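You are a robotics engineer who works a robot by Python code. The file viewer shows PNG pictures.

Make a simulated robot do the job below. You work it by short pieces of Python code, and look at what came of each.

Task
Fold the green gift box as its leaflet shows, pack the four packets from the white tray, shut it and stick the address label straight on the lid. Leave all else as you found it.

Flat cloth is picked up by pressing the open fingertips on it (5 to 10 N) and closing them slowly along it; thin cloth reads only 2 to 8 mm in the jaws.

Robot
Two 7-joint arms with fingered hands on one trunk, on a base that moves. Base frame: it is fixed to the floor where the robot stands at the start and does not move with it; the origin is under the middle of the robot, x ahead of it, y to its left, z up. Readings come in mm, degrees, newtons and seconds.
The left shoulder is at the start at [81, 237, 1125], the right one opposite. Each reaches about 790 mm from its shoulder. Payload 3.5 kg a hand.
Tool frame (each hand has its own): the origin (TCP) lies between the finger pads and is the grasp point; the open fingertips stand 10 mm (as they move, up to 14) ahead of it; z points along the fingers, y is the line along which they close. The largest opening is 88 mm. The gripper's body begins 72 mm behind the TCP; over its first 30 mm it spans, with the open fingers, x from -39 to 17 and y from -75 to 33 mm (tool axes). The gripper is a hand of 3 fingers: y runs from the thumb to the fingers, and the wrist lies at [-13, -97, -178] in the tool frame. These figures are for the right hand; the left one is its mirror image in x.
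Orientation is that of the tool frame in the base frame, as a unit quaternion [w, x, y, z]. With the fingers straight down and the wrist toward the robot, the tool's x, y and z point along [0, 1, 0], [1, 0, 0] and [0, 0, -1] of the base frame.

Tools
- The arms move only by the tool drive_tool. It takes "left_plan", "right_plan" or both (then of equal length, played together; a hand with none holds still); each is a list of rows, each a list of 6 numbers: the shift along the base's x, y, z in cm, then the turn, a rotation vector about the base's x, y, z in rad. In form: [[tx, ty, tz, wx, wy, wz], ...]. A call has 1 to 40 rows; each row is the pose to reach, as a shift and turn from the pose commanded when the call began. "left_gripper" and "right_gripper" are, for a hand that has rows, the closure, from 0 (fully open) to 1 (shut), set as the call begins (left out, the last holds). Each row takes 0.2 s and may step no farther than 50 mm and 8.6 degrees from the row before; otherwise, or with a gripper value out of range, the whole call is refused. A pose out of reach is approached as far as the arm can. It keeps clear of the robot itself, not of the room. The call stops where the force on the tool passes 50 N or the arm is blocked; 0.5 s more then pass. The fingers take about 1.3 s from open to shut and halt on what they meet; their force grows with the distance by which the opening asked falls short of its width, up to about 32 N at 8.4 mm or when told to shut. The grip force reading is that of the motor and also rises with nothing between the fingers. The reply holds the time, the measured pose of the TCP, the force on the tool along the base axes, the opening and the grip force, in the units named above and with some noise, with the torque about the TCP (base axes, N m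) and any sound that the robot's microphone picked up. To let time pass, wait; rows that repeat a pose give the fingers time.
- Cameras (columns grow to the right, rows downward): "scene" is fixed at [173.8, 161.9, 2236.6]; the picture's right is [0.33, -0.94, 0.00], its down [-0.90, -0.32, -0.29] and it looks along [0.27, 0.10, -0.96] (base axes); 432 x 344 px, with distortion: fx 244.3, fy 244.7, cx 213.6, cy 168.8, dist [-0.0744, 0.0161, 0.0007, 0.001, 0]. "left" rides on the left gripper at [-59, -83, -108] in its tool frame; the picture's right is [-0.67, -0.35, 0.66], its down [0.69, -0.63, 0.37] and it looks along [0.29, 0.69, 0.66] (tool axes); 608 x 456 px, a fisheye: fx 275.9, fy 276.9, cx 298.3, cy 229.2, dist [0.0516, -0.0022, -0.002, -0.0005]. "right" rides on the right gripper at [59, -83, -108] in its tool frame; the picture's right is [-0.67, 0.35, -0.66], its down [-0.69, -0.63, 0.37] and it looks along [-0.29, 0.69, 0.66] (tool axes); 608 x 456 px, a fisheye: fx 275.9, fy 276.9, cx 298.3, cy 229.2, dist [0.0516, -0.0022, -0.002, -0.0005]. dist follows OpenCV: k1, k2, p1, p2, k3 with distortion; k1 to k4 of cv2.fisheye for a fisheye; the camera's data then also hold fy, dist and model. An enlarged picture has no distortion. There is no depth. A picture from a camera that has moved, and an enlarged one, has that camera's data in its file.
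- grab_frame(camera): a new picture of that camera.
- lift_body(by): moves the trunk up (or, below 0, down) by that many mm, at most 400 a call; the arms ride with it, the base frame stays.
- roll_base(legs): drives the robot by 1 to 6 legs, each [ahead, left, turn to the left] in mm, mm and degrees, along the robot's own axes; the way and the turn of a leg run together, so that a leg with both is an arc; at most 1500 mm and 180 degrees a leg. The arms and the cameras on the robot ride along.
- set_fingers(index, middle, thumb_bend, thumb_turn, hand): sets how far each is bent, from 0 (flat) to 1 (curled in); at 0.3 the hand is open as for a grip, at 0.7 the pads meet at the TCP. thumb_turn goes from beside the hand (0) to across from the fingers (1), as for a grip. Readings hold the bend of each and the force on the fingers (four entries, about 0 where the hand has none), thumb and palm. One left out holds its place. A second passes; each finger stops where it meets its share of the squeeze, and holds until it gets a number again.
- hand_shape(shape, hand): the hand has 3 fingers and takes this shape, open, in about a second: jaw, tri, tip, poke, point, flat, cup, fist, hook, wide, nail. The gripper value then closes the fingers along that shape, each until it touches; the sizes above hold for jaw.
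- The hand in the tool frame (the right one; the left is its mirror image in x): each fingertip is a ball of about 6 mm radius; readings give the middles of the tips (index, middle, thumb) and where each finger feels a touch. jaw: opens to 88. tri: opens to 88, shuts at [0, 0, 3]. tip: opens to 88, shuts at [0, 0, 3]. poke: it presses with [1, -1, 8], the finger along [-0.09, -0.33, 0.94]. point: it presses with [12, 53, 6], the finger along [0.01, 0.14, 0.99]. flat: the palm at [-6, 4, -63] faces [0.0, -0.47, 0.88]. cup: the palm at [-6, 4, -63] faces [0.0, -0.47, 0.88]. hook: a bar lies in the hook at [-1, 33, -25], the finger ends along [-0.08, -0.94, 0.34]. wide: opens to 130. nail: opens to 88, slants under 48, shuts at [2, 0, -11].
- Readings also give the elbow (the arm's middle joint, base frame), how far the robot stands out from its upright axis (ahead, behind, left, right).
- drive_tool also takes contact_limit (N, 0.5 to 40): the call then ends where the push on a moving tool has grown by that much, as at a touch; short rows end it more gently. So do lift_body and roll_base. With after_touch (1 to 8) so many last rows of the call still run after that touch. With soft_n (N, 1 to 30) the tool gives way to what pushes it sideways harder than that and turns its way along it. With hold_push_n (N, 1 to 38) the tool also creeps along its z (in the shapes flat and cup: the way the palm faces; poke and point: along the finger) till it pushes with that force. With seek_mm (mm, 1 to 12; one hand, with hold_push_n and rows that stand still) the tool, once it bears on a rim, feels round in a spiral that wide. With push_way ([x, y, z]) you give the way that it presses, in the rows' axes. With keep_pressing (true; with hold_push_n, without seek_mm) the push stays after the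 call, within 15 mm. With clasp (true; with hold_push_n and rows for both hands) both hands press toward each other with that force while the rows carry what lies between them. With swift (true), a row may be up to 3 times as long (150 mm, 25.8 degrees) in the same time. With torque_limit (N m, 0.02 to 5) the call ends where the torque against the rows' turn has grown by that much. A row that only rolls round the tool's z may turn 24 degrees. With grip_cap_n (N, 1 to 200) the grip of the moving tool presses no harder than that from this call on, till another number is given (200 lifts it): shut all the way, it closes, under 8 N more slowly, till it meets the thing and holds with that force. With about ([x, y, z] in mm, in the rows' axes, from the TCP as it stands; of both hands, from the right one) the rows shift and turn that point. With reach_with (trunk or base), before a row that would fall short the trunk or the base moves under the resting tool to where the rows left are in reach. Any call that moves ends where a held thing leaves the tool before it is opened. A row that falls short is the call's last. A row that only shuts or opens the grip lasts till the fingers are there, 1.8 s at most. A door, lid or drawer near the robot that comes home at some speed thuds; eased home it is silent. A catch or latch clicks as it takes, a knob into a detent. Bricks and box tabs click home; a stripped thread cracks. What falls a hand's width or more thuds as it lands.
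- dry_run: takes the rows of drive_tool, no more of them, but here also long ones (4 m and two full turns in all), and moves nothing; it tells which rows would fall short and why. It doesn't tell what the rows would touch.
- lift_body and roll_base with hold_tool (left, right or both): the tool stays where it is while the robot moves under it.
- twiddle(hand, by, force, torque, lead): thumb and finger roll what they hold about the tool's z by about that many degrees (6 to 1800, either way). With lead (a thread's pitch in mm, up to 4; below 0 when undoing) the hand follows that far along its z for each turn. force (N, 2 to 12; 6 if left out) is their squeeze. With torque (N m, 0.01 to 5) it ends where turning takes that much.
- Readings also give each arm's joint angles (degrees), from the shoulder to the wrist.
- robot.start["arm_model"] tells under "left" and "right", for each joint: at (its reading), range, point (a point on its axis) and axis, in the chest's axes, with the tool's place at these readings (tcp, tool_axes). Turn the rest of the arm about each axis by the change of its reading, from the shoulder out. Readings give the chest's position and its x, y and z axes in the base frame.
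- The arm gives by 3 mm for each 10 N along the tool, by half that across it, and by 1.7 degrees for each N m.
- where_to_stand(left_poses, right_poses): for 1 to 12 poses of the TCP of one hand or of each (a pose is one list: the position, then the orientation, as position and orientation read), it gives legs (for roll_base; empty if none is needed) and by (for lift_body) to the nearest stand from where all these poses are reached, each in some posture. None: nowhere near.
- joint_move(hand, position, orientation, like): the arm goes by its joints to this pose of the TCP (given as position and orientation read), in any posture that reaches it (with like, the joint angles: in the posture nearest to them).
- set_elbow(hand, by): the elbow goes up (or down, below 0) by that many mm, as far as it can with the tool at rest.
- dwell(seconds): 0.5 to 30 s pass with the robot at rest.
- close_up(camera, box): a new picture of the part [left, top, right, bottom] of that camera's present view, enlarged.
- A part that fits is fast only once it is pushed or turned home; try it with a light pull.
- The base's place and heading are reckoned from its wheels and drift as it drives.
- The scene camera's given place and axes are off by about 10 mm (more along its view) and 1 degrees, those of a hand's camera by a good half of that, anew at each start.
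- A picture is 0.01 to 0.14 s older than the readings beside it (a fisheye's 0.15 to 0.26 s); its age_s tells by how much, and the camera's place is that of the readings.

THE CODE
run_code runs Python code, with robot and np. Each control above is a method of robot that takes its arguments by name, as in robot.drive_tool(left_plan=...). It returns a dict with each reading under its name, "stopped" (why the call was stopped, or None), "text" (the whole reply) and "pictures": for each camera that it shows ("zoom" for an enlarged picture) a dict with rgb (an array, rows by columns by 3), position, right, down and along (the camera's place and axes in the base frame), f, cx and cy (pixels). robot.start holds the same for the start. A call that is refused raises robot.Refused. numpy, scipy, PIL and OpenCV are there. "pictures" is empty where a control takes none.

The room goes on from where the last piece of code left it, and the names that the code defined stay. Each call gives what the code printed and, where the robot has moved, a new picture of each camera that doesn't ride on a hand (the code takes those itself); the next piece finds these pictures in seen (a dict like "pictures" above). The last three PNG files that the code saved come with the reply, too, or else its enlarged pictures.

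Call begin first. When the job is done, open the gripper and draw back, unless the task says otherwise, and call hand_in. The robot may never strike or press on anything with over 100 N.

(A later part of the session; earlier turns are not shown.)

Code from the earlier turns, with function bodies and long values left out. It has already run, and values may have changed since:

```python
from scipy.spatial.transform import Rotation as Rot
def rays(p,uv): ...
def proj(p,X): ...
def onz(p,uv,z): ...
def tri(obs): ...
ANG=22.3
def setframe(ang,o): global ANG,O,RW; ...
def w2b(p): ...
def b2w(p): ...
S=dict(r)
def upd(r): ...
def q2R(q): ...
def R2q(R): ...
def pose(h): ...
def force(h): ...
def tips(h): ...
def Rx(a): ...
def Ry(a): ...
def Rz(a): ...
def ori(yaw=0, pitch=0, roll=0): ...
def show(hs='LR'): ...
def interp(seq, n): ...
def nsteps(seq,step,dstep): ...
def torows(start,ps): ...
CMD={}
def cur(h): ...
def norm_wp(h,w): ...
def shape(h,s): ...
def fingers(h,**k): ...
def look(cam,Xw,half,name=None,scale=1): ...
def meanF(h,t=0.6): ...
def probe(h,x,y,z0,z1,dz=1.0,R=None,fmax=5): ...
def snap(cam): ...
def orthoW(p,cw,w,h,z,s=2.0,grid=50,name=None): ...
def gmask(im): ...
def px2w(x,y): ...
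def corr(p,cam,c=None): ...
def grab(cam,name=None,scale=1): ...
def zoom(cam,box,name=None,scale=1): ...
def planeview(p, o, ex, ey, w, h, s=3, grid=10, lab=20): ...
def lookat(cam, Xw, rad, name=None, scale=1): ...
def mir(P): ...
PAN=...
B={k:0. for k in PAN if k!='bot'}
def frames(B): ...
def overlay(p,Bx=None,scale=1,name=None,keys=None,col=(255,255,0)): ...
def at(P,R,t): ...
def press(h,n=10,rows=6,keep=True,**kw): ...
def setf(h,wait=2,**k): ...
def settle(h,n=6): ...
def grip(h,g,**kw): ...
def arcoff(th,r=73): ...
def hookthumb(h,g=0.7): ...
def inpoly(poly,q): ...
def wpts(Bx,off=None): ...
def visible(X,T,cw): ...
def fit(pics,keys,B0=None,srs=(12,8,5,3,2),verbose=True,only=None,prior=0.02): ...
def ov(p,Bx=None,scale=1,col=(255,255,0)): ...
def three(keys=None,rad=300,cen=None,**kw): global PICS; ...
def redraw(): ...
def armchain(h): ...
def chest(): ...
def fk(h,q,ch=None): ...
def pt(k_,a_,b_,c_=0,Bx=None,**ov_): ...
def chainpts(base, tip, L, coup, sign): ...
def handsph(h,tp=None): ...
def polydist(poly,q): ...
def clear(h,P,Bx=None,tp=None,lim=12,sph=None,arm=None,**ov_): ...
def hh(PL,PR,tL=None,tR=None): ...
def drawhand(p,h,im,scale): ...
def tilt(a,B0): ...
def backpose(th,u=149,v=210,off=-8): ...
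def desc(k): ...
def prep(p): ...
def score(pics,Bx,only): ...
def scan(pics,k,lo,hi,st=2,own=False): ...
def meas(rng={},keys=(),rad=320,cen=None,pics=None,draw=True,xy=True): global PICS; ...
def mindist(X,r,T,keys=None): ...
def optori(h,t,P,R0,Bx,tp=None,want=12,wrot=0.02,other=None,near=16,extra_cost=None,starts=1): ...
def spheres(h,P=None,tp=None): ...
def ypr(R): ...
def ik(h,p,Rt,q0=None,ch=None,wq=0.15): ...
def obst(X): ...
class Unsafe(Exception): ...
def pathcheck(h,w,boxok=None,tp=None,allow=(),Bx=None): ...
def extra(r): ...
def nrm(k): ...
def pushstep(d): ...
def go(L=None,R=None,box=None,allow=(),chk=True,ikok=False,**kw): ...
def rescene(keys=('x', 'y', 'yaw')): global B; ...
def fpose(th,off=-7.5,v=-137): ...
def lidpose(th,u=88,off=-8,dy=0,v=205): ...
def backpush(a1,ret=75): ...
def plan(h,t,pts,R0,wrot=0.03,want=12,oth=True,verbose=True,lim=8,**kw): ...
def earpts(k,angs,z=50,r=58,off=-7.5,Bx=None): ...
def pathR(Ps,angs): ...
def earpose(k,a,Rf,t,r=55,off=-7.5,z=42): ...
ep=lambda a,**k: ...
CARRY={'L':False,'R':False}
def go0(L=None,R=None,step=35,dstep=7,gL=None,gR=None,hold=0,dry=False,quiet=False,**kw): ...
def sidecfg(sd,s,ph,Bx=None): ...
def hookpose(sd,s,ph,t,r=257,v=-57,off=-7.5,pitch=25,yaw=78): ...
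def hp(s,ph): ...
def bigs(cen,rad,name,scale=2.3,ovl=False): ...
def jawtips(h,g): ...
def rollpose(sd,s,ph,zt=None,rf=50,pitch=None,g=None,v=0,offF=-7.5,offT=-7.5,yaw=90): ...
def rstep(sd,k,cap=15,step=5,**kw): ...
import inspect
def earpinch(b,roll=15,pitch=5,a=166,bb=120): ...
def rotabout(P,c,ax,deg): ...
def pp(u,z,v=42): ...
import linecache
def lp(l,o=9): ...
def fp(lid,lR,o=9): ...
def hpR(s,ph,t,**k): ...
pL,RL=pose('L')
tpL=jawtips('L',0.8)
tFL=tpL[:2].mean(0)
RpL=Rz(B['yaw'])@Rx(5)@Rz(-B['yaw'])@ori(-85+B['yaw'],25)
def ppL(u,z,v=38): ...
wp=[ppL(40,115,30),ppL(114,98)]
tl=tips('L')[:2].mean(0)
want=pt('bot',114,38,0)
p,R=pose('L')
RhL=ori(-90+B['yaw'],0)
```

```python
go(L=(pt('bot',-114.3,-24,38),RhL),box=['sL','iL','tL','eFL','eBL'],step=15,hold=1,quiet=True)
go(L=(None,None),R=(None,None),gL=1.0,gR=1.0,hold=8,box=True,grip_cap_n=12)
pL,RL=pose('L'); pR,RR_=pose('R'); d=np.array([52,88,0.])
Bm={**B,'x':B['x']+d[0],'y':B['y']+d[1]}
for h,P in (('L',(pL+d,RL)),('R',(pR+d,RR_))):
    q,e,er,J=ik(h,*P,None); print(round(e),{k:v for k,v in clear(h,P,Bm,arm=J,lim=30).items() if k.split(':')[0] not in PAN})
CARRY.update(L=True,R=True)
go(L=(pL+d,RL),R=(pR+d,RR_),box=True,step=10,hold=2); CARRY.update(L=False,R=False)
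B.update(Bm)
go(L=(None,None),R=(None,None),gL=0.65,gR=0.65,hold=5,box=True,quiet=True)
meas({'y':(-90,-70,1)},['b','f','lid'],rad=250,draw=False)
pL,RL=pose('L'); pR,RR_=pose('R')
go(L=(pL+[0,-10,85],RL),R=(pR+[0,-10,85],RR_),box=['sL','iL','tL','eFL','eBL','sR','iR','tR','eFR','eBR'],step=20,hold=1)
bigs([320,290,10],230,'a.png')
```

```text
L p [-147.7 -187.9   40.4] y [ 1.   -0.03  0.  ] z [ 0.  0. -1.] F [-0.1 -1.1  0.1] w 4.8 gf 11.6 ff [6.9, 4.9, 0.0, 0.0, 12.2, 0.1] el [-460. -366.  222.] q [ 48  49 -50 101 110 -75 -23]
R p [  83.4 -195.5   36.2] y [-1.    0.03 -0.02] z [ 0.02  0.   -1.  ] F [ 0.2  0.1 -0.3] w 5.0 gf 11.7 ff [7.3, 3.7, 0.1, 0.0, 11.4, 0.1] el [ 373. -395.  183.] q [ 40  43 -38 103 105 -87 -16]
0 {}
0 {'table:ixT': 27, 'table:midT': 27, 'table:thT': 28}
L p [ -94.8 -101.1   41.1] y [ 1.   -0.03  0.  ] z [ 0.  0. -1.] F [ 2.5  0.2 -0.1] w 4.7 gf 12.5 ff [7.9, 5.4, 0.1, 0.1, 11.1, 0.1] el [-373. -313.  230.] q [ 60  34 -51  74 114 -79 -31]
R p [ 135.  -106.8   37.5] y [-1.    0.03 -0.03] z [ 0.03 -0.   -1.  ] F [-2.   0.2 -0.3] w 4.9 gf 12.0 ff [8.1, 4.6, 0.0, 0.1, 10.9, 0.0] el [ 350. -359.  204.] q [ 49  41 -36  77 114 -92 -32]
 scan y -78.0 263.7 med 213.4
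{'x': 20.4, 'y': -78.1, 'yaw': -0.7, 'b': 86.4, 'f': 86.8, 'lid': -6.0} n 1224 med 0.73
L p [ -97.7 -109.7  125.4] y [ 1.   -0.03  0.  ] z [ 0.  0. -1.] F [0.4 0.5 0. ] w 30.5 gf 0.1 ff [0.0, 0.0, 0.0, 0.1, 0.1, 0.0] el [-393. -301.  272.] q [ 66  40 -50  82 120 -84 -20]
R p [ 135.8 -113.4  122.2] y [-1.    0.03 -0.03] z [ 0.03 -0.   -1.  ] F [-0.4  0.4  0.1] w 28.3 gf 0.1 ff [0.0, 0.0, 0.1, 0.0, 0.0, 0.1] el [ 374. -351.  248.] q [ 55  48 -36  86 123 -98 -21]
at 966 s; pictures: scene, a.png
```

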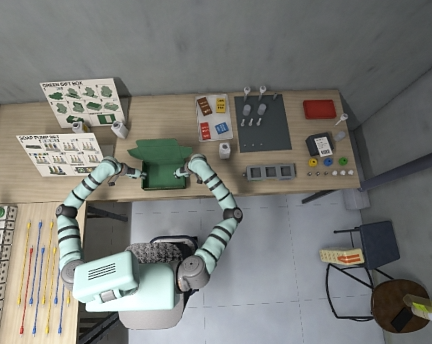

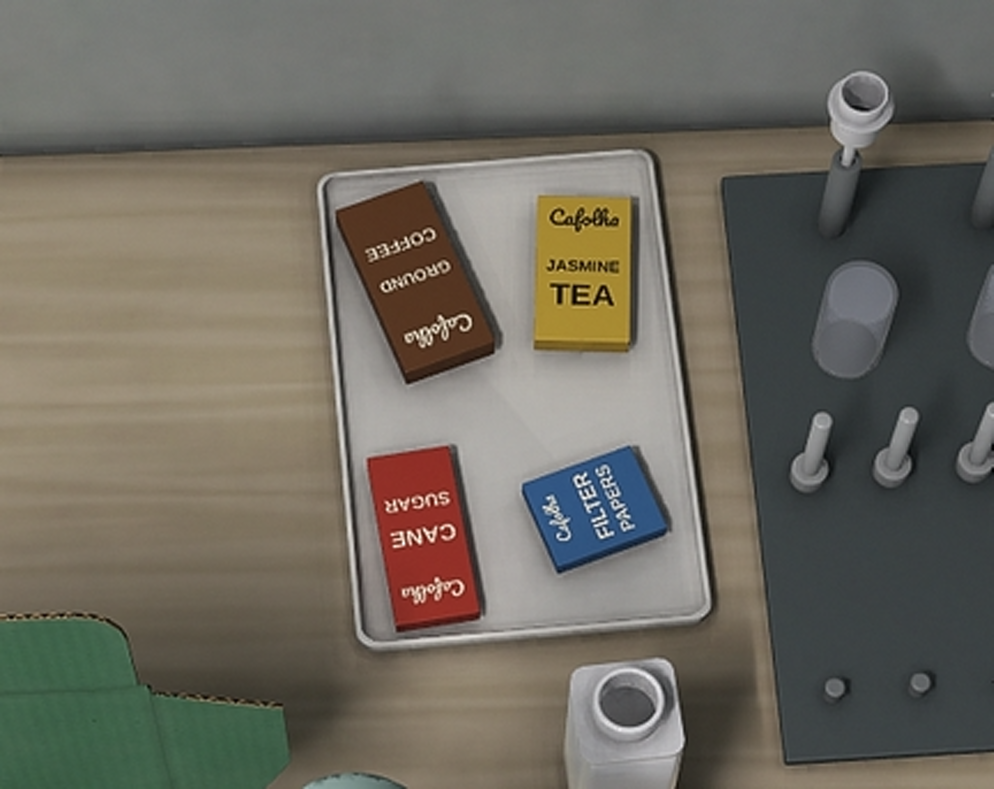

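```python
import re
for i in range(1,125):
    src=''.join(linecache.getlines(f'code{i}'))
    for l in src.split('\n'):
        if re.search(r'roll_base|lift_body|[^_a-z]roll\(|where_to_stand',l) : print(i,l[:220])
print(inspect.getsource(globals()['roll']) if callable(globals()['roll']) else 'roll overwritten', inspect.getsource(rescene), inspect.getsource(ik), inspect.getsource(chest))
z=zoom('scene',[36,72,132,134],'a.png',2.4)
```

```text
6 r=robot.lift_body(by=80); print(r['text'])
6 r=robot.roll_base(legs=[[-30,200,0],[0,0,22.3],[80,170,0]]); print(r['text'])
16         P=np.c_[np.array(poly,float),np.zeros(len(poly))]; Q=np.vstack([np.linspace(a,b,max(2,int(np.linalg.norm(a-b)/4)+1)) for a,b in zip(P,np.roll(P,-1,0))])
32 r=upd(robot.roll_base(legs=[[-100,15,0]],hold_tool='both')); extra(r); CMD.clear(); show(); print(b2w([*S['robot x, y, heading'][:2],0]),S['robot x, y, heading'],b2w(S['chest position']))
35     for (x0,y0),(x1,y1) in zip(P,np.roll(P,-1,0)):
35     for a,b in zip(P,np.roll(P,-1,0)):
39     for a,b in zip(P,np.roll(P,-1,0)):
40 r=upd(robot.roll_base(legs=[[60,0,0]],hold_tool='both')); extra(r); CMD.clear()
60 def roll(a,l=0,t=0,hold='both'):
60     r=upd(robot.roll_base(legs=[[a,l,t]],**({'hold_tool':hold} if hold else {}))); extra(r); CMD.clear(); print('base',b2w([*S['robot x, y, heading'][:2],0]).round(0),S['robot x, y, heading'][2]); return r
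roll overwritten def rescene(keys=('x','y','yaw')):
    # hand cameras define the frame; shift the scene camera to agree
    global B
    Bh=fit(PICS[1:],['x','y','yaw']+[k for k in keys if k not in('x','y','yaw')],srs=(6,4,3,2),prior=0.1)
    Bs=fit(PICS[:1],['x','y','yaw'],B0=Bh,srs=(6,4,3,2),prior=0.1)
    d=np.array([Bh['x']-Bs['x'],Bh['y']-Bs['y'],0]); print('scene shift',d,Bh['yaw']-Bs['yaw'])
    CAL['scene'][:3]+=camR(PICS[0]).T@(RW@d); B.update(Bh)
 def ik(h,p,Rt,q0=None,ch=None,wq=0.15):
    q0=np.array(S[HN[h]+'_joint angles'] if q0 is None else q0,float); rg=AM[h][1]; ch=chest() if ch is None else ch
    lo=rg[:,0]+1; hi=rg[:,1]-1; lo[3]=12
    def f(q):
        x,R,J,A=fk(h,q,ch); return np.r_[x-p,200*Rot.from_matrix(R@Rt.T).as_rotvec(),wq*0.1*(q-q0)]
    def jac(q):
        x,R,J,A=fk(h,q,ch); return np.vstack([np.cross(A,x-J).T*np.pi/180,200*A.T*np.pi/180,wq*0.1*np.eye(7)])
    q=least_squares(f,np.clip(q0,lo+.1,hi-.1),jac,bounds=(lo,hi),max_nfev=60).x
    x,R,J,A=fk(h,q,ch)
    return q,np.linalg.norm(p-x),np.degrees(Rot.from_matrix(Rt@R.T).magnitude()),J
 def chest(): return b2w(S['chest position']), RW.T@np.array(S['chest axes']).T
at 966 s; pictures: a.png
```

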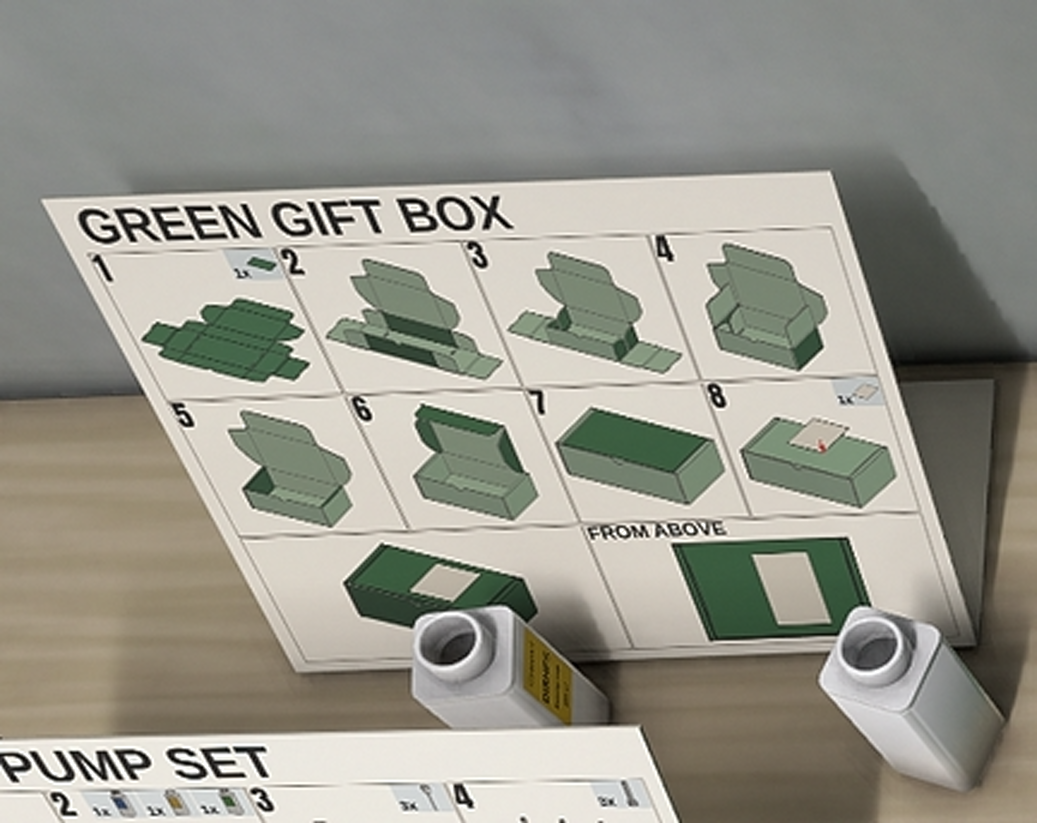

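```python
def drive(a,l=0,t=0,hold=None,**kw):
    r=upd(robot.roll_base(legs=[[a,l,t]],**({'hold_tool':hold} if hold else {}),**kw)); extra(r); CMD.clear(); print('base',b2w([*S['robot x, y, heading'][:2],0]).round(0),S['robot x, y, heading'][2]); return r
def lift(by,hold=None):
    r=upd(robot.lift_body(by=by,**({'hold_tool':hold} if hold else {}))); extra(r); CMD.clear(); print('chest',chest()[0].round(),chest()[1][:,2].round(2),S['trunk travel left (down, up)']); return r
print({k:v for k,v in robot.start.items() if k in('stands out','chest position','trunk travel left (down, up)','chest axes')})
print(b2w([*S['robot x, y, heading'][:2],0]),chest(),S['stands out'])
zs=zoom('scene',[110,180,230,300],'a.png',2.6)
pl=grab('left','b.png',1.7); pr=grab('right','c.png',1.7)
def quat(R):
    q=Rot.from_matrix(RW@R).as_quat(); return [float(q[3]),*map(float,q[:3])]
def PQ(P): return [*map(float,w2b(P[0])),*quat(P[1])]
for roll_ in (0,20,35):
    Rg=Rx(roll_)@ori(90,0); Rg2=Rx(roll_)@ori(110,0)
    r=robot.where_to_stand(right_poses=[PQ((np.array([370,375,15.]),Rg)),PQ((np.array([267,372,15.]),Rg2))]); print(roll_,r['text'])
```

```text
{'trunk travel left (down, up)': [-200.0, 255.0], 'stands out': [537.0, 230.0, 579.0, 591.0], 'chest position': [24.3, -1.2, 1121.9], 'chest axes': [[0.9849, 0.0001, -0.1732], [0.0, 1.0, 0.0004], [0.1732, -0.0004, 0.9849]]}
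[ -40.36 -621.14 -850.  ] (array([ -40.41, -623.07,  351.4 ]), array([[ 0.01, -1.  ,  0.  ],
       [ 1.  ,  0.01,  0.09],
       [-0.09,  0.  ,  1.  ]])) [583.0, 265.0, 431.0, 488.0]
0 legs: [[300.0, -225.0, 0.0], [0.0, 0.0, 30.0]]
by: -100.0
20 legs: [[300.0, -225.0, 0.0], [0.0, 0.0, 30.0]]
by: -100.0
35 legs: [[300.0, -150.0, 0.0], [0.0, 0.0, 30.0]]
by: -100.0
at 966 s; pictures: scene, a.png, b.png, c.png
```

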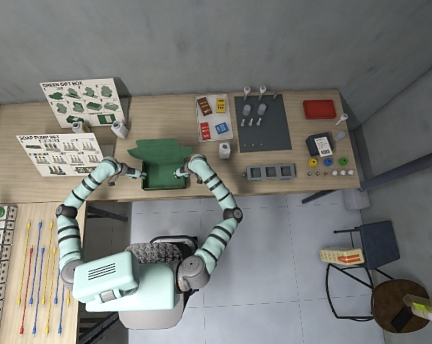

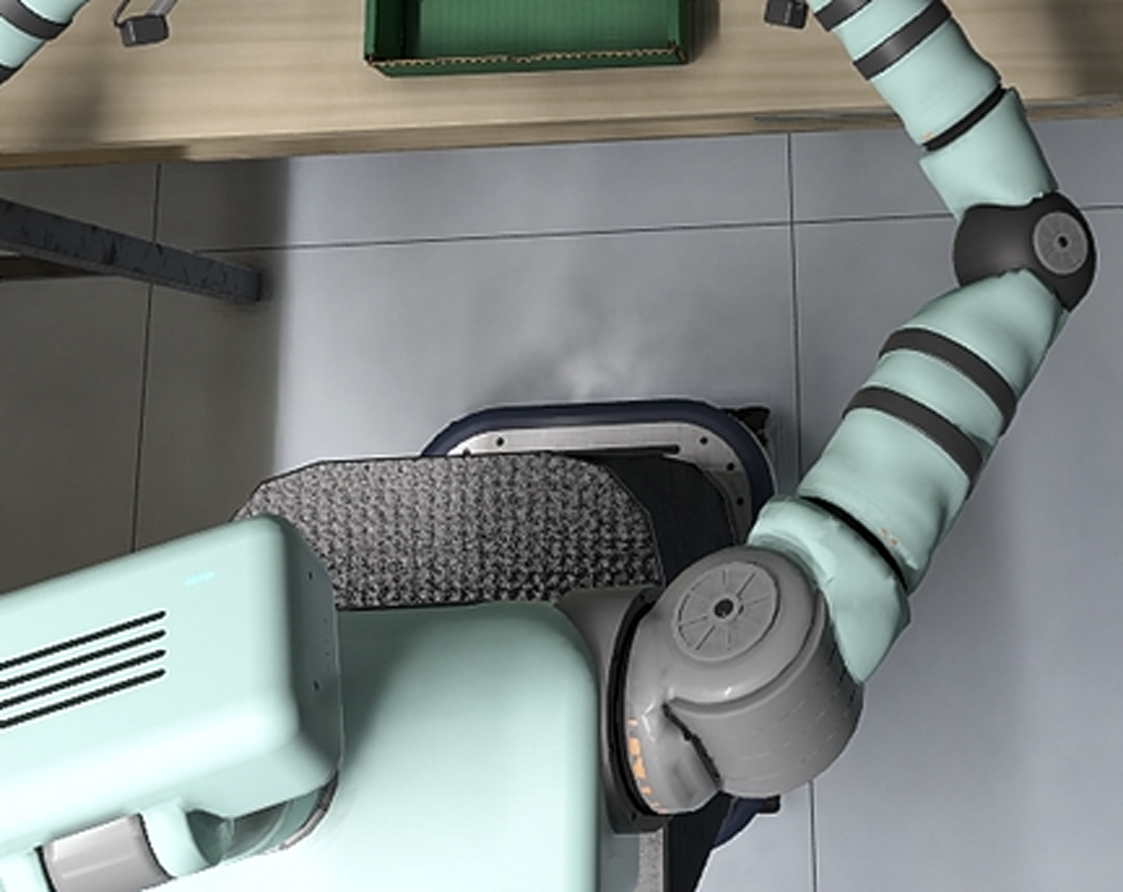

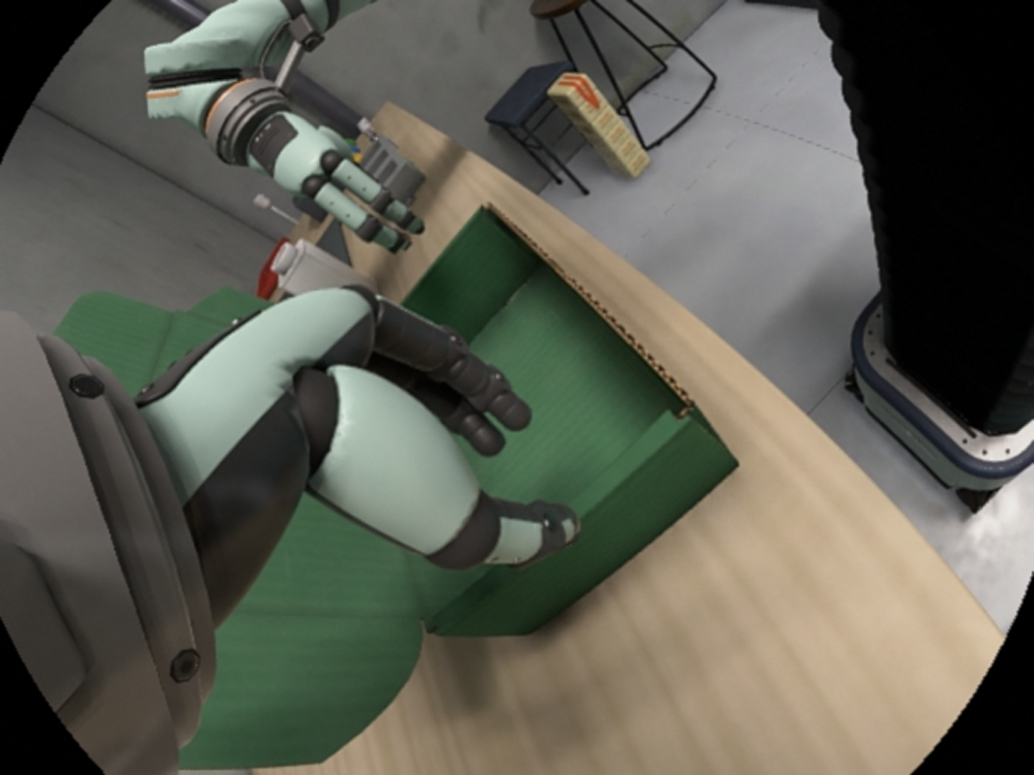

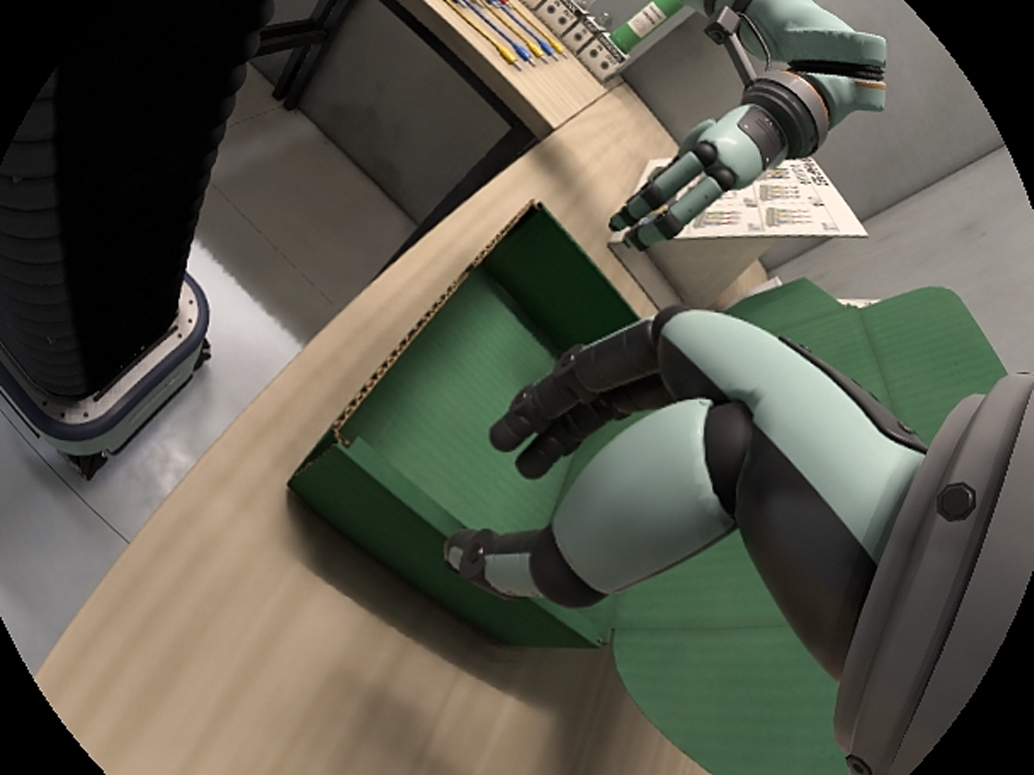

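```python
def W_(p,px,z): return b2w(onz(p,np.array(px,float),z+850)).round(0)
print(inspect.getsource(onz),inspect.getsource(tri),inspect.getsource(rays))
for px in ((560,402),(770,480),(690,402),(470,412)):
    print('base',[W_(zs,np.array(px)/2.6,z-850).tolist() for z in (150,250)])
for px in ((500,452),(660,570),(600,462),(330,462),(235,520)):
    print('col',[W_(zs,np.array(px)/2.6,z).tolist() for z in (0,80,160)])
print('col2',[W_(zs,np.array((690,462))/2.6,z-850).tolist() for z in (200,400,600)])
# bumper corner seen by both hand cameras
for p,px in ((pl,(855,335)),(pl,(925,462)),(pl,(985,483)),(pr,(208,305)),(pr,(140,405)),(pr,(85,450))):
    print(p['cam'] if 'cam' in p else '',px,[W_(p,np.array(px)/1.7,z-850).tolist() for z in (150,250)])
```

```text
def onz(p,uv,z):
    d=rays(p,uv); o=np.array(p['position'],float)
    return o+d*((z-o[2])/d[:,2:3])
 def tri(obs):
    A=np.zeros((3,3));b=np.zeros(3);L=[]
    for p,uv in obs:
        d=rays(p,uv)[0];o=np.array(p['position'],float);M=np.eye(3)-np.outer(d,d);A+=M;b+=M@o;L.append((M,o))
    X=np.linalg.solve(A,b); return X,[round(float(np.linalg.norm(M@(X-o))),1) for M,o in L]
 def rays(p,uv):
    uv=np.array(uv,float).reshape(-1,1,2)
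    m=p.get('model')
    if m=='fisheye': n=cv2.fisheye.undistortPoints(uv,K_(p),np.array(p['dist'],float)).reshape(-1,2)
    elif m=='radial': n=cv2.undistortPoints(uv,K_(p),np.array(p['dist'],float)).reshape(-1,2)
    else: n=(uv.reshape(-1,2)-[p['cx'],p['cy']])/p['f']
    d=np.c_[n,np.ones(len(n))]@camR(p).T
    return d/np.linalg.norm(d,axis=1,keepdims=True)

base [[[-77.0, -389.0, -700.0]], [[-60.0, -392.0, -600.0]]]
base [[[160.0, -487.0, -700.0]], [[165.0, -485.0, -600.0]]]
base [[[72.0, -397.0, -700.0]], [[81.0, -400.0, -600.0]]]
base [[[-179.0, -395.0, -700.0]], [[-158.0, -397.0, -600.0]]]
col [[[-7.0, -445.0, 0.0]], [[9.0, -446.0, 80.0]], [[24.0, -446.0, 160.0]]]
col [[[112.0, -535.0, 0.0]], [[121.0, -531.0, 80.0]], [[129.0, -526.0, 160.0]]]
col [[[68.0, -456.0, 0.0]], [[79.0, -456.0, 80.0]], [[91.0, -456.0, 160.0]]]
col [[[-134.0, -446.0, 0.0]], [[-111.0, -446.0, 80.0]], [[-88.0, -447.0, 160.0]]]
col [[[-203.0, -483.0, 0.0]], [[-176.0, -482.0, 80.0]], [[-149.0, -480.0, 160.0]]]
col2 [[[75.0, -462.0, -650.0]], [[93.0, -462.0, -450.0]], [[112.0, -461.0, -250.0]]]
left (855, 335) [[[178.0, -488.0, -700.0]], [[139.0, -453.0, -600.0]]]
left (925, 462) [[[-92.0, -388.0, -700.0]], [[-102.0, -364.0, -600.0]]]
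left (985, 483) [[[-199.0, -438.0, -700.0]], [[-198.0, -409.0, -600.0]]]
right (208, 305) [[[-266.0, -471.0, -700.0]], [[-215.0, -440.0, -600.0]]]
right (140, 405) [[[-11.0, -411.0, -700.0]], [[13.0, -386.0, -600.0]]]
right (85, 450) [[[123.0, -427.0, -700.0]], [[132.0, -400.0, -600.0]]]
at 966 s; pictures: none, as the robot has not moved
```

```python
def campose(h,C,T,up=(0,0,1),spin=0):
    # tool pose that puts the hand camera at C looking at T, nearest to the present tool orientation
    m=1 if h=='R' else -1; al=np.array([-0.29*m,0.69,0.66]); al/=np.linalg.norm(al); d=np.array(T,float)-C; d/=np.linalg.norm(d)
    R0=pose(h)[1]; Q=Rot.align_vectors([d],[R0@al])[0].as_matrix(); R=Rot.from_rotvec(np.radians(spin)*d).as_matrix()@Q@R0
    return (np.array(C,float)-R@np.array([59*m,-83,-108.]),R)
P=(np.array([290,-20,260.]),ori(-5,15))
print(pathcheck('R',[(np.array([200,-130,230.]),ori(45,10)),P]))
go(R=[(np.array([200,-130,230.]),ori(45,10)),P],gR=0.3,step=30,hold=2)
pr1=grab('right','a.png',1.7); zr1=lookat('right',[330,290,10],230,'b.png',1.7); zs1=lookat('scene',[400,290,10],270,'c.png',2.4)
print(zr1['rgb'].shape,zs1['rgb'].shape)
```

```text
({}, np.float64(0.0007242505612839206), {})
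R p [290.4 -21.7 258.3] y [0.09 0.96 0.25] z [ 0.02  0.25 -0.97] F [-0.2 -0.1 -0.1] w 62.7 gf 0.1 ff [0.0, 0.0, 0.1, 0.1, 0.0, 0.0] el [ 436. -390.  311.] q [ 56  66 -29 100  73 -86  68]
(608, 608, 3) (343, 432, 3)
at 969 s; pictures: scene, a.png, b.png, c.png
```

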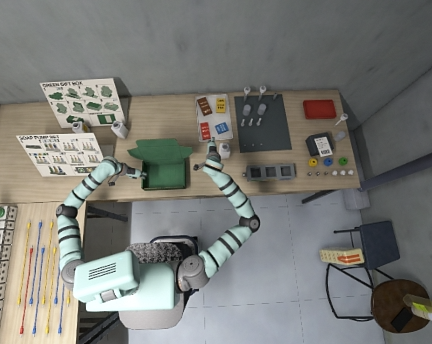

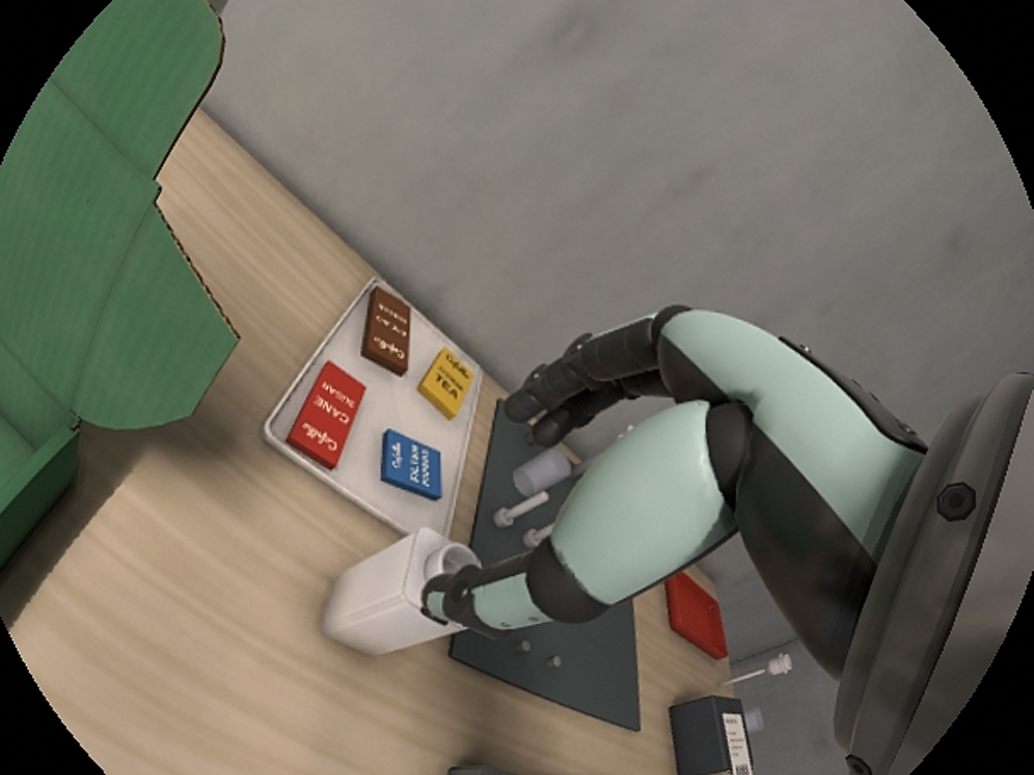

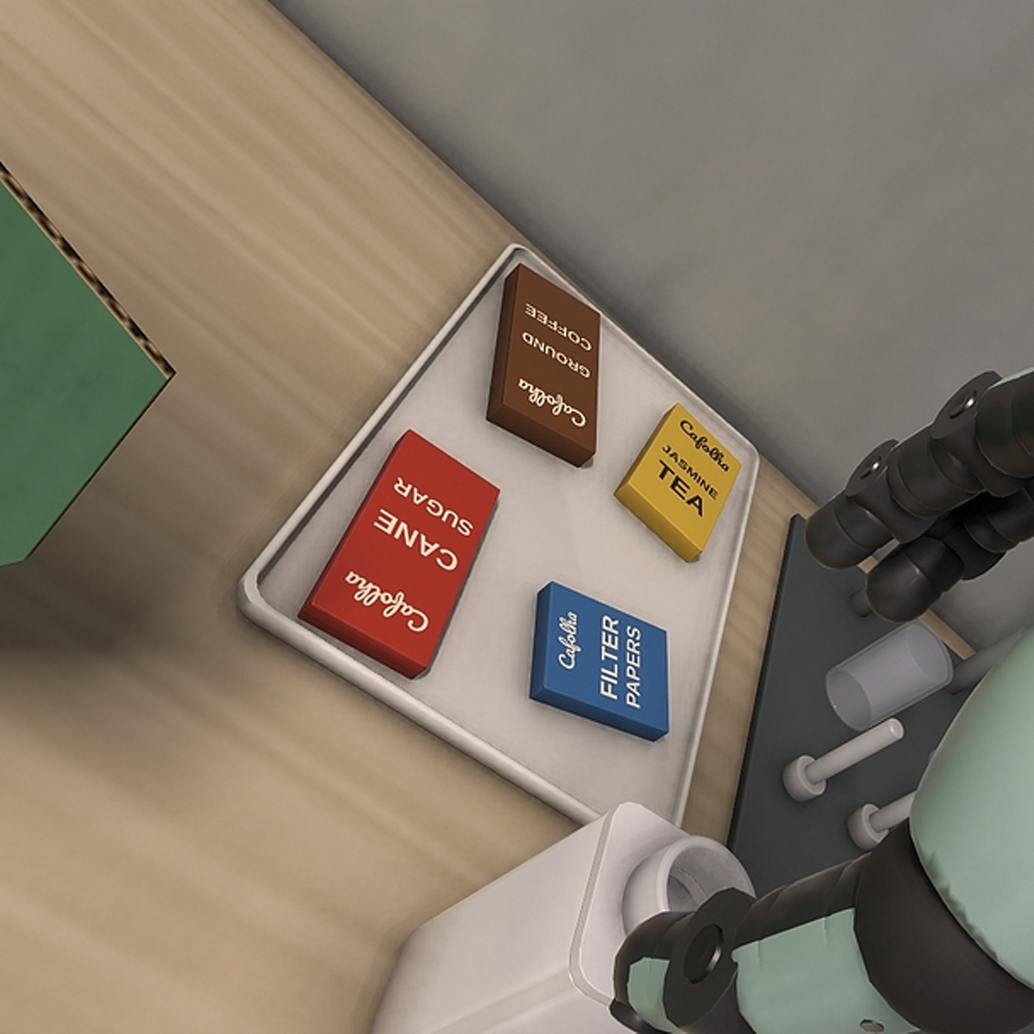

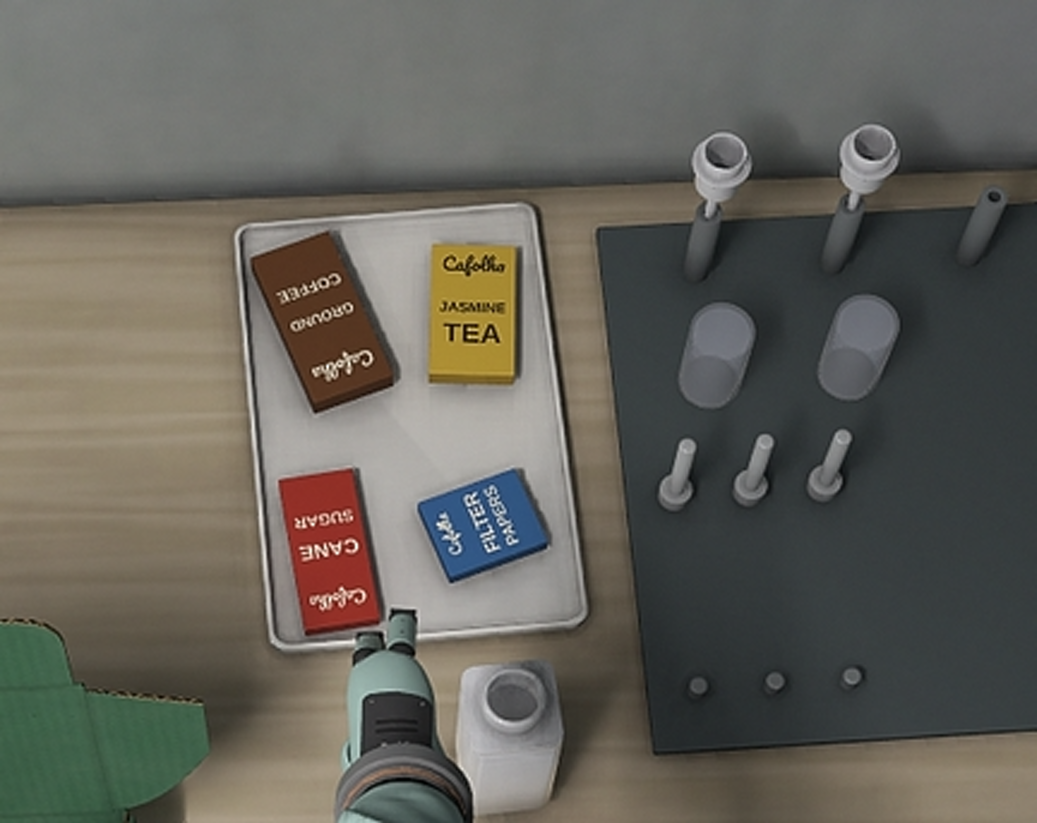

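```python
def T2(a,b,pa=None,pb=None,sa=1.7,sb=2.4):
    X,e=tri([(pa or zr1,(np.array(a)+.5)/sa-.5),(pb or zs1,(np.array(b)+.5)/sb-.5)]); return b2w(X),e
CO={'brown':([(522,264),(601,312),(595,453),(501,404)],[(251,257),(328,232),(393,377),(313,403)]),
'yellow':([(676,404),(742,453),(703,546),(627,481)],[(432,243),(517,245),(515,374),(429,373)]),
'red':([(410,430),(500,490),(424,667),(307,602)],[(279,478),(354,469),(379,619),(304,627)]),
'blue':([(552,582),(667,629),(668,732),(545,685)],[(417,503),(517,469),(546,538),(448,573)])}
PK={}
for k,(A_,B_) in CO.items():
    X=np.array([T2(a,b)[0] for a,b in zip(A_,B_)]); e=[T2(a,b)[1][0] for a,b in zip(A_,B_)]
    w=(X[1]-X[0]+X[2]-X[3])/2; l=(X[0]-X[3]+X[1]-X[2])/2
    PK[k]=dict(c=X.mean(0),w=np.linalg.norm(w[:2]),l=np.linalg.norm(l[:2]),yaw=np.degrees(np.arctan2(w[1],w[0])))
    print(k,X.mean(0).round(1),round(PK[k]['w'],1),round(PK[k]['l'],1),round(PK[k]['yaw'],1),round(np.degrees(np.arctan2(-l[0],l[1])),1),X[:,2].round(),e)
for nm,a,b in (('pegtop',(893,728),(688,446)),('pegbase',(803,778),(675,495)),('cyl',(918,655),(722,335)),('neck',(700,885),(512,697)),('trayNL',(245,590),(275,645)),('trayFL',(515,246),(238,229)),('trayFR',(759,458),(533,206)),('matFL',(797,514),(597,228))):
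    print(nm,T2(a,b)[0].round(),T2(a,b)[1])
print('pump',W_(zs1,np.array((697,275))/2.4,5),[W_(zs1,np.array((724,152))/2.4,z) for z in (120,150,180)])
# packet heights from near vertical edges in the hand picture
for k,top,bot in (('brown',(501,404),(487,417)),('brown',(595,453),(579,467)),('yellow',(627,481),(615,493)),('yellow',(703,546),(689,561)),('red',(307,602),(299,617)),('red',(424,667),(412,679)),('blue',(545,685),(531,696)),('blue',(668,732),(651,741))):
    Xt=b2w(onz(zr1,np.array(top)/1.7,850+PK[k]['c'][2]))[0]; zz=np.arange(-10,30,0.5); d=[np.linalg.norm(proj(zr1,w2b([Xt[0],Xt[1],z]))[0]-np.array(bot)/1.7) for z in zz]; print(k,round(PK[k]['c'][2]-zz[np.argmin(d)],1),round(min(d),1))
```

```text
brown [271.5 370.7  22.4] 55.4 118.9 15.4 18.6 [21. 25. 24. 20.] [2.2, 1.7, 1.4, 1.8]
yellow [373.8 373.1  21.7] 55.7 100.2 -6.8 -4.2 [17. 27. 23. 20.] [2.2, 1.6, 0.3, 1.3]
red [268.8 202.8  14.7] 49.1 108.7 1.2 6.1 [14. 17. 18.  9.] [1.6, 0.7, 1.1, 1.2]
blue [371.1 214.8  18.7] 69.8 55.0 18.6 18.5 [19. 19. 18. 19.] [2.1, 0.4, 2.7, 2.4]
pegtop [501. 231.  81.] [1.6, 1.6]
pegbase [499. 228.  19.] [0.9, 0.9]
cyl [533. 318.  67.] [1.4, 1.4]
neck [371.  45. 134.] [0.9, 0.9]
trayNL [231. 137.  11.] [1.1, 1.1]
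trayFL [217. 450.   9.] [1.7, 1.7]
trayFR [423. 456.  12.] [2.7, 2.7]
matFL [466. 438.  11.] [2.3, 2.3]
pump [[531. 402.   5.]] [array([[535., 420., 120.]]), array([[528., 399., 150.]]), array([[522., 378., 180.]])]
brown 11.9 0.1
brown 13.9 0.2
yellow 11.2 1.1
yellow 13.7 2.3
red 8.7 3.3
red 9.7 1.2
blue 10.2 0.6
blue 11.7 0.7
at 969 s; pictures: none, as the robot has not moved
```

```python
zs2=lookat('scene',[330,-200,-20],260,'a.png',2.5)
P=campose('R',np.array([330,-330,130.]),[450,-190,-60]); print(P[0].round(),P[1].round(2)); q,e,er,J=ik('R',*P,None); print(q.round(),e)
pr=grab('right','b.png',1.7)
```

```text
[ 407. -275.   16.] [[-0.96  0.26 -0.01]
 [ 0.26  0.96 -0.09]
 [-0.01 -0.09 -1.  ]]
[  9. 100. -42. 122.  47. -45.  91.] 0.008425233998656446
at 969 s; pictures: a.png, b.png
```

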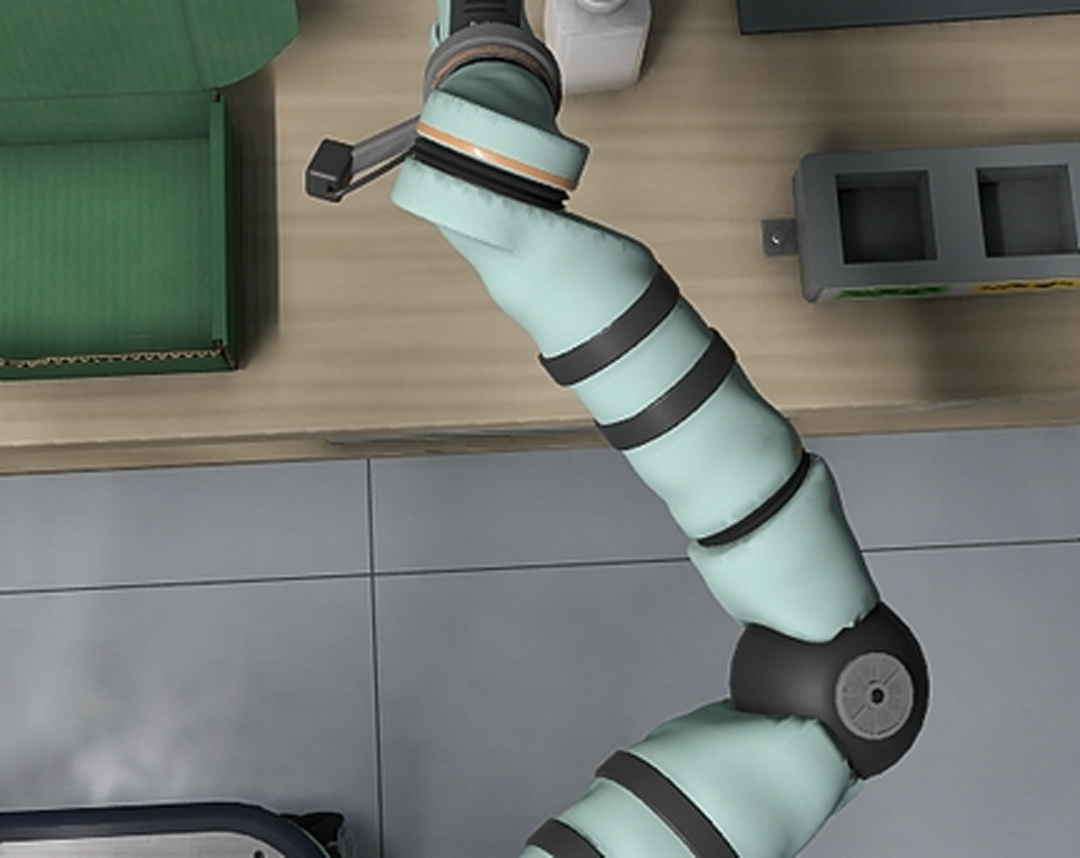

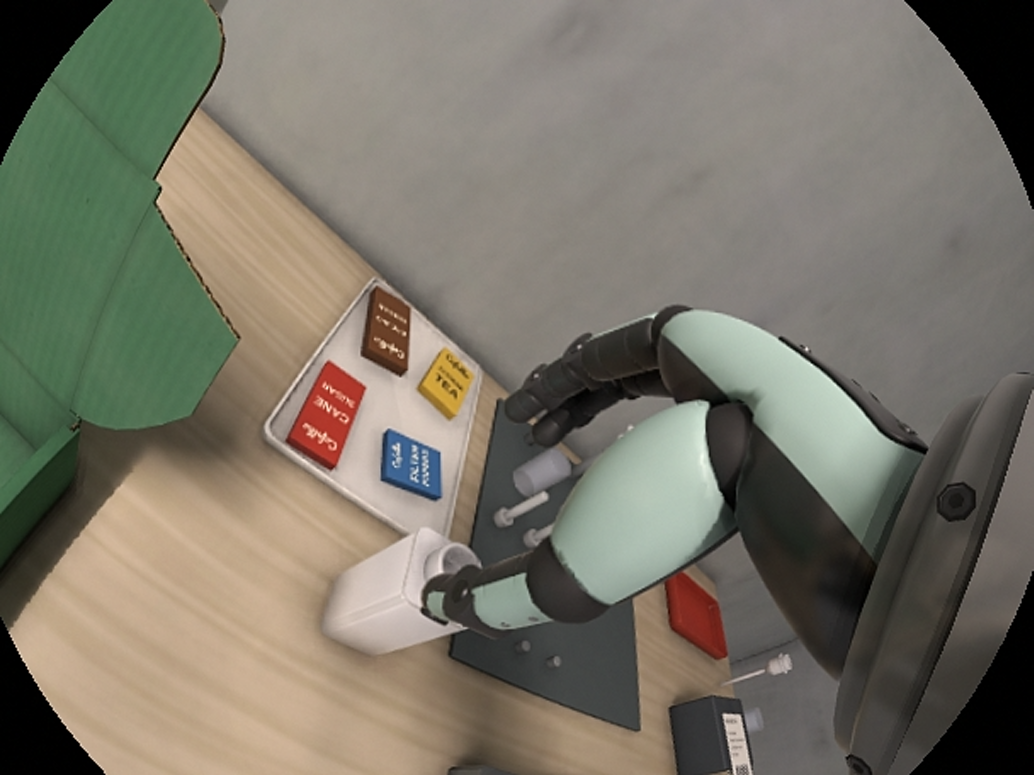

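```python
obst0=obst
BOTR=[371,45]
def obst(X):
    o=obst0(X)
    def cyl(c,r,hh): return np.hypot(np.maximum(0,np.hypot(X[:,0]-c[0],X[:,1]-c[1])-r),np.maximum(0,X[:,2]-hh))
    o['pump']=np.minimum(cyl([530,402],22,170),cyl([625,402],22,170)); o['beaker']=np.minimum(cyl([533,318],25,72),cyl([628,318],25,72))
    o['pegs']=np.min([cyl([500+50*i,230],12,86) for i in range(3)],axis=0)
    return o
def chest_at(ub,vb,th,lift_=80):
    f=np.interp(lift_,[0,80,160],[24,-2,-25]); pt_=np.interp(lift_,[0,80,160],[10,4.9,0]); Rh=Rz(90+th)
    return np.array([ub,vb,272+lift_])+Rh@[f,0,0], Rh@Ry(pt_)
print(chest_at(-40,-621,-0.35),chest())
def graspR(c,yaw,rl,pitch=0): return (np.array(c,float),Rz(yaw)@Rx(rl)@ori(90,pitch))
tpT=np.array([[0,40,2],[-8,-3,-39],[0,-40,2.]])
res=[]
for th in (0,20,35,50,65):
  ext=96*np.cos(np.radians(th))+77*np.sin(np.radians(th))+80; vb=-195-ext-35
  for lf in (0,80):
    for ub in (100,175,250,325,400):
        ch=chest_at(ub,vb,th,lf); out=[]
        for nm,yaw,z in (('brown',17,16),('yellow',-5,16)):
            for rl in (15,25,35,45):
                P=graspR([*PK[nm]['c'][:2],z],yaw,rl); q,e,er,J=ik('R',*P,[60,40,-30,60,100,-70,-20],ch=ch)
                d=np.linalg.norm(J[5]-J[1])
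                if e<1 and d<560:
                    c={k:v for k,v in clear('R',P,tp=tpT,arm=J,lim=60).items() if k.split(':')[0] not in('table','tray')}
                    out.append((rl,round(d),J[3].round().tolist(),list(c.items())[:1])); break
        if len(out)==2: print(th,lf,ub,round(vb),out)
```

```text
(array([ -40.01, -623.  ,  352.  ]), array([[ 0.01, -1.  ,  0.  ],
       [ 1.  ,  0.01,  0.09],
       [-0.09,  0.  ,  1.  ]])) (array([ -38.98, -623.56,  350.4 ]), array([[ 0.01, -1.  ,  0.  ],
       [ 1.  ,  0.01,  0.09],
       [-0.09,  0.  ,  1.  ]]))
35 0 100 -433 [(45, 556, [392.0, 0.0, 140.0], [('botR:fore', -47)]), (45, 542, [437.0, -37.0, 132.0], [('botR:fore', -13)])]
35 0 175 -433 [(35, 559, [431.0, 27.0, 159.0], [('botR:upper', -23)]), (35, 538, [495.0, -12.0, 152.0], [('pegs:cam', 20)])]
35 0 250 -433 [(35, 555, [475.0, 37.0, 156.0], [('botR:fore', 11)]), (25, 547, [530.0, 22.0, 171.0], [('pegs:cam', 25)])]
35 0 325 -433 [(35, 560, [504.0, 48.0, 161.0], [('botR:fore', 39)]), (25, 543, [572.0, 35.0, 170.0], [('pegs:cam', 25)])]
35 0 400 -433 [(45, 555, [550.0, 44.0, 148.0], [('pegs:fore', 36)]), (25, 548, [601.0, 49.0, 173.0], [('pegs:cam', 25)])]
50 0 100 -431 [(35, 558, [363.0, 26.0, 153.0], [('botR:upper', -42)]), (35, 554, [400.0, -6.0, 148.0], [('botR:fore', -41)])]
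50 0 175 -431 [(25, 559, [407.0, 52.0, 170.0], [('botR:upper', -25)]), (25, 547, [455.0, 15.0, 157.0], [('botR:upper', 1)])]
50 0 250 -431 [(25, 548, [458.0, 61.0, 165.0], [('botR:upper', 2)]), (15, 553, [499.0, 46.0, 179.0], [('pump:wrist', 33)])]
50 0 325 -431 [(25, 548, [496.0, 75.0, 167.0], [('botR:upper', 35)]), (15, 542, [553.0, 57.0, 179.0], [('pump:wrist', 33)])]
50 0 400 -431 [(25, 556, [520.0, 86.0, 173.0], [('pegs:fore', 55)]), (15, 539, [594.0, 73.0, 183.0], [('pump:wrist', 33)])]
50 80 175 -431 [(45, 556, [416.0, 2.0, 183.0], [('botR:fore', -13)]), (35, 553, [458.0, -12.0, 201.0], [('pegs:cam', 20)])]
50 80 250 -431 [(45, 547, [467.0, 10.0, 179.0], [('botR:fore', 8)]), (25, 557, [503.0, 19.0, 220.0], [('pegs:cam', 25)])]
50 80 325 -431 [(45, 547, [509.0, 24.0, 183.0], [('botR:fore', 39)]), (25, 549, [555.0, 31.0, 221.0], [('pegs:cam', 25)])]
50 80 400 -431 [(45, 557, [536.0, 39.0, 193.0], [('pegs:fore', 50)]), (25, 550, [591.0, 47.0, 225.0], [('pegs:cam', 25)])]
65 0 100 -420 [(35, 556, [333.0, 31.0, 150.0], [('botR:upper', -45)]), (35, 559, [356.0, 7.0, 147.0], [('botR:upper', -48)])]
65 0 175 -420 [(25, 547, [381.0, 52.0, 151.0], [('botR:upper', -44)]), (25, 544, [419.0, 20.0, 148.0], [('botR:upper', -35)])]
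65 0 250 -420 [(15, 555, [417.0, 83.0, 171.0], [('botR:upper', -18)]), (15, 543, [470.0, 46.0, 158.0], [('botR:upper', 2)])]
65 0 325 -420 [(15, 548, [463.0, 94.0, 169.0], [('botR:upper', 5)]), (15, 524, [525.0, 53.0, 144.0], [('pump:wrist', 33)])]
65 0 400 -420 [(15, 551, [500.0, 109.0, 179.0], [('botR:upper', 42)]), (15, 515, [574.0, 68.0, 145.0], [('pump:wrist', 33)])]
65 80 175 -420 [(35, 552, [392.0, 25.0, 193.0], [('botR:fore', -2)]), (35, 542, [432.0, -12.0, 190.0], [('botR:fore', 3)])]
65 80 250 -420 [(25, 556, [432.0, 56.0, 212.0], [('botR:upper', 20)]), (25, 539, [487.0, 15.0, 200.0], [('pegs:cam', 25)])]
65 80 325 -420 [(25, 552, [477.0, 68.0, 211.0], [('botR:upper', 45)]), (15, 549, [526.0, 51.0, 219.0], [('pump:wrist', 33)])]
65 80 400 -420 [(25, 556, [509.0, 83.0, 218.0], []), (15, 543, [574.0, 66.0, 223.0], [('pump:wrist', 33)])]
at 969 s; pictures: none, as the robot has not moved
```

```python
def basep():
    x,y,hd=S['robot x, y, heading']; return b2w([x,y,0])[:2],hd-ANG
def rob(a,l,z,yaw,pitch=0):
    b,th=basep(); return (np.r_[b+(Rz(th)@[-l,a,0])[:2],z],ori(th+yaw,pitch))
def driveW(u,v,th=None,**kw):
    b,t0=basep(); d=Rz(-t0)@[u-b[0],v-b[1],0]; legs=[]
    if np.hypot(d[0],d[1])>3: legs.append([float(d[1]),float(-d[0]),0])
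    if th is not None and abs(th-t0)>0.3: legs.append([0,0,float(th-t0)])
    r=upd(robot.roll_base(legs=legs,**kw)); extra(r); CMD.clear(); print('base',basep()); return r
PLp=rob(400,200,230,-30,20); PRp=rob(420,-230,320,35,20)
for h,P in (('L',PLp),('R',PRp)):
    q,e,er,J=ik(h,*P,None); print(q.round(),round(e),J[3].round(),pathcheck(h,P))
go(L=[(pose('L')[0]+[-30,-50,50],ori(-65,10)),PLp],R=[(np.array([250,-120,300.]),ori(15,15)),PRp],step=30,hold=1)
print(S['stands out'])
```

```text
[ 22.  57.   0. 143.  83. -89.  53.] 2 [-524. -475.  203.] ({}, np.float64(2.26664542169351), {})
[ 33.  72.   5. 132. 104. -84.  45.] 0 [ 475. -466.  291.] ({}, np.float64(0.0010768304034108579), {})
L p [-239.8 -217.8  226.4] y [0.47 0.81 0.34] z [ 0.18  0.29 -0.94] F [ 0.4 -0.6 -1. ] w 30.5 gf 0.2 ff [0.0, 0.0, 0.0, 0.1, 0.0, 0.0] el [-567. -493.  308.] q [ 25  81 -12 144  73 -64  60]
R p [ 192.8 -206.9  320.1] y [-0.53  0.78  0.34] z [-0.19  0.28 -0.94] F [-0.4  0.5  0.6] w 62.7 gf 0.0 ff [0.1, 0.0, 0.0, 0.1, 0.1, 0.1] el [ 491. -495.  346.] q [ 32  85   1 133 104 -68  42]
[468.0, 265.0, 597.0, 600.0]
at 973 s; pictures: scene
```

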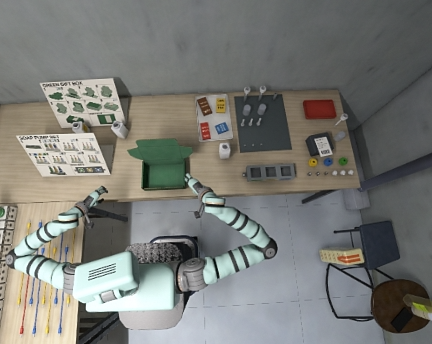

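```python
driveW(360,-621,50)
driveW(360,-490)
show()
zs=lookat('scene',[360,-330,0],330,'a.png',2.4)
```

```text
base (array([ 367.01, -621.01]), 50.44999999999999)
base (array([ 364.45, -497.82]), 50.75)
L p [ -75.4 -392.4  226.5] y [-0.34  0.88  0.34] z [-0.12  0.32 -0.94] F [ 0.8 -0.2 -0.2] w 30.5 gf 0.1 ff [0.1, 0.1, 0.0, 0.0, 0.0, 0.0] el [ -67. -820.  314.] q [ 25  81 -12 144  73 -64  60]
R p [186.2 -49.3 321.6] y [-0.94  0.07  0.34] z [-0.34  0.02 -0.94] F [0.2 0.4 0. ] w 62.7 gf 0.0 ff [0.0, 0.0, 0.1, 0.1, 0.0, 0.0] el [602.   2. 346.] q [ 31  85   2 133 104 -68  42]
at 979 s; pictures: scene, a.png
```

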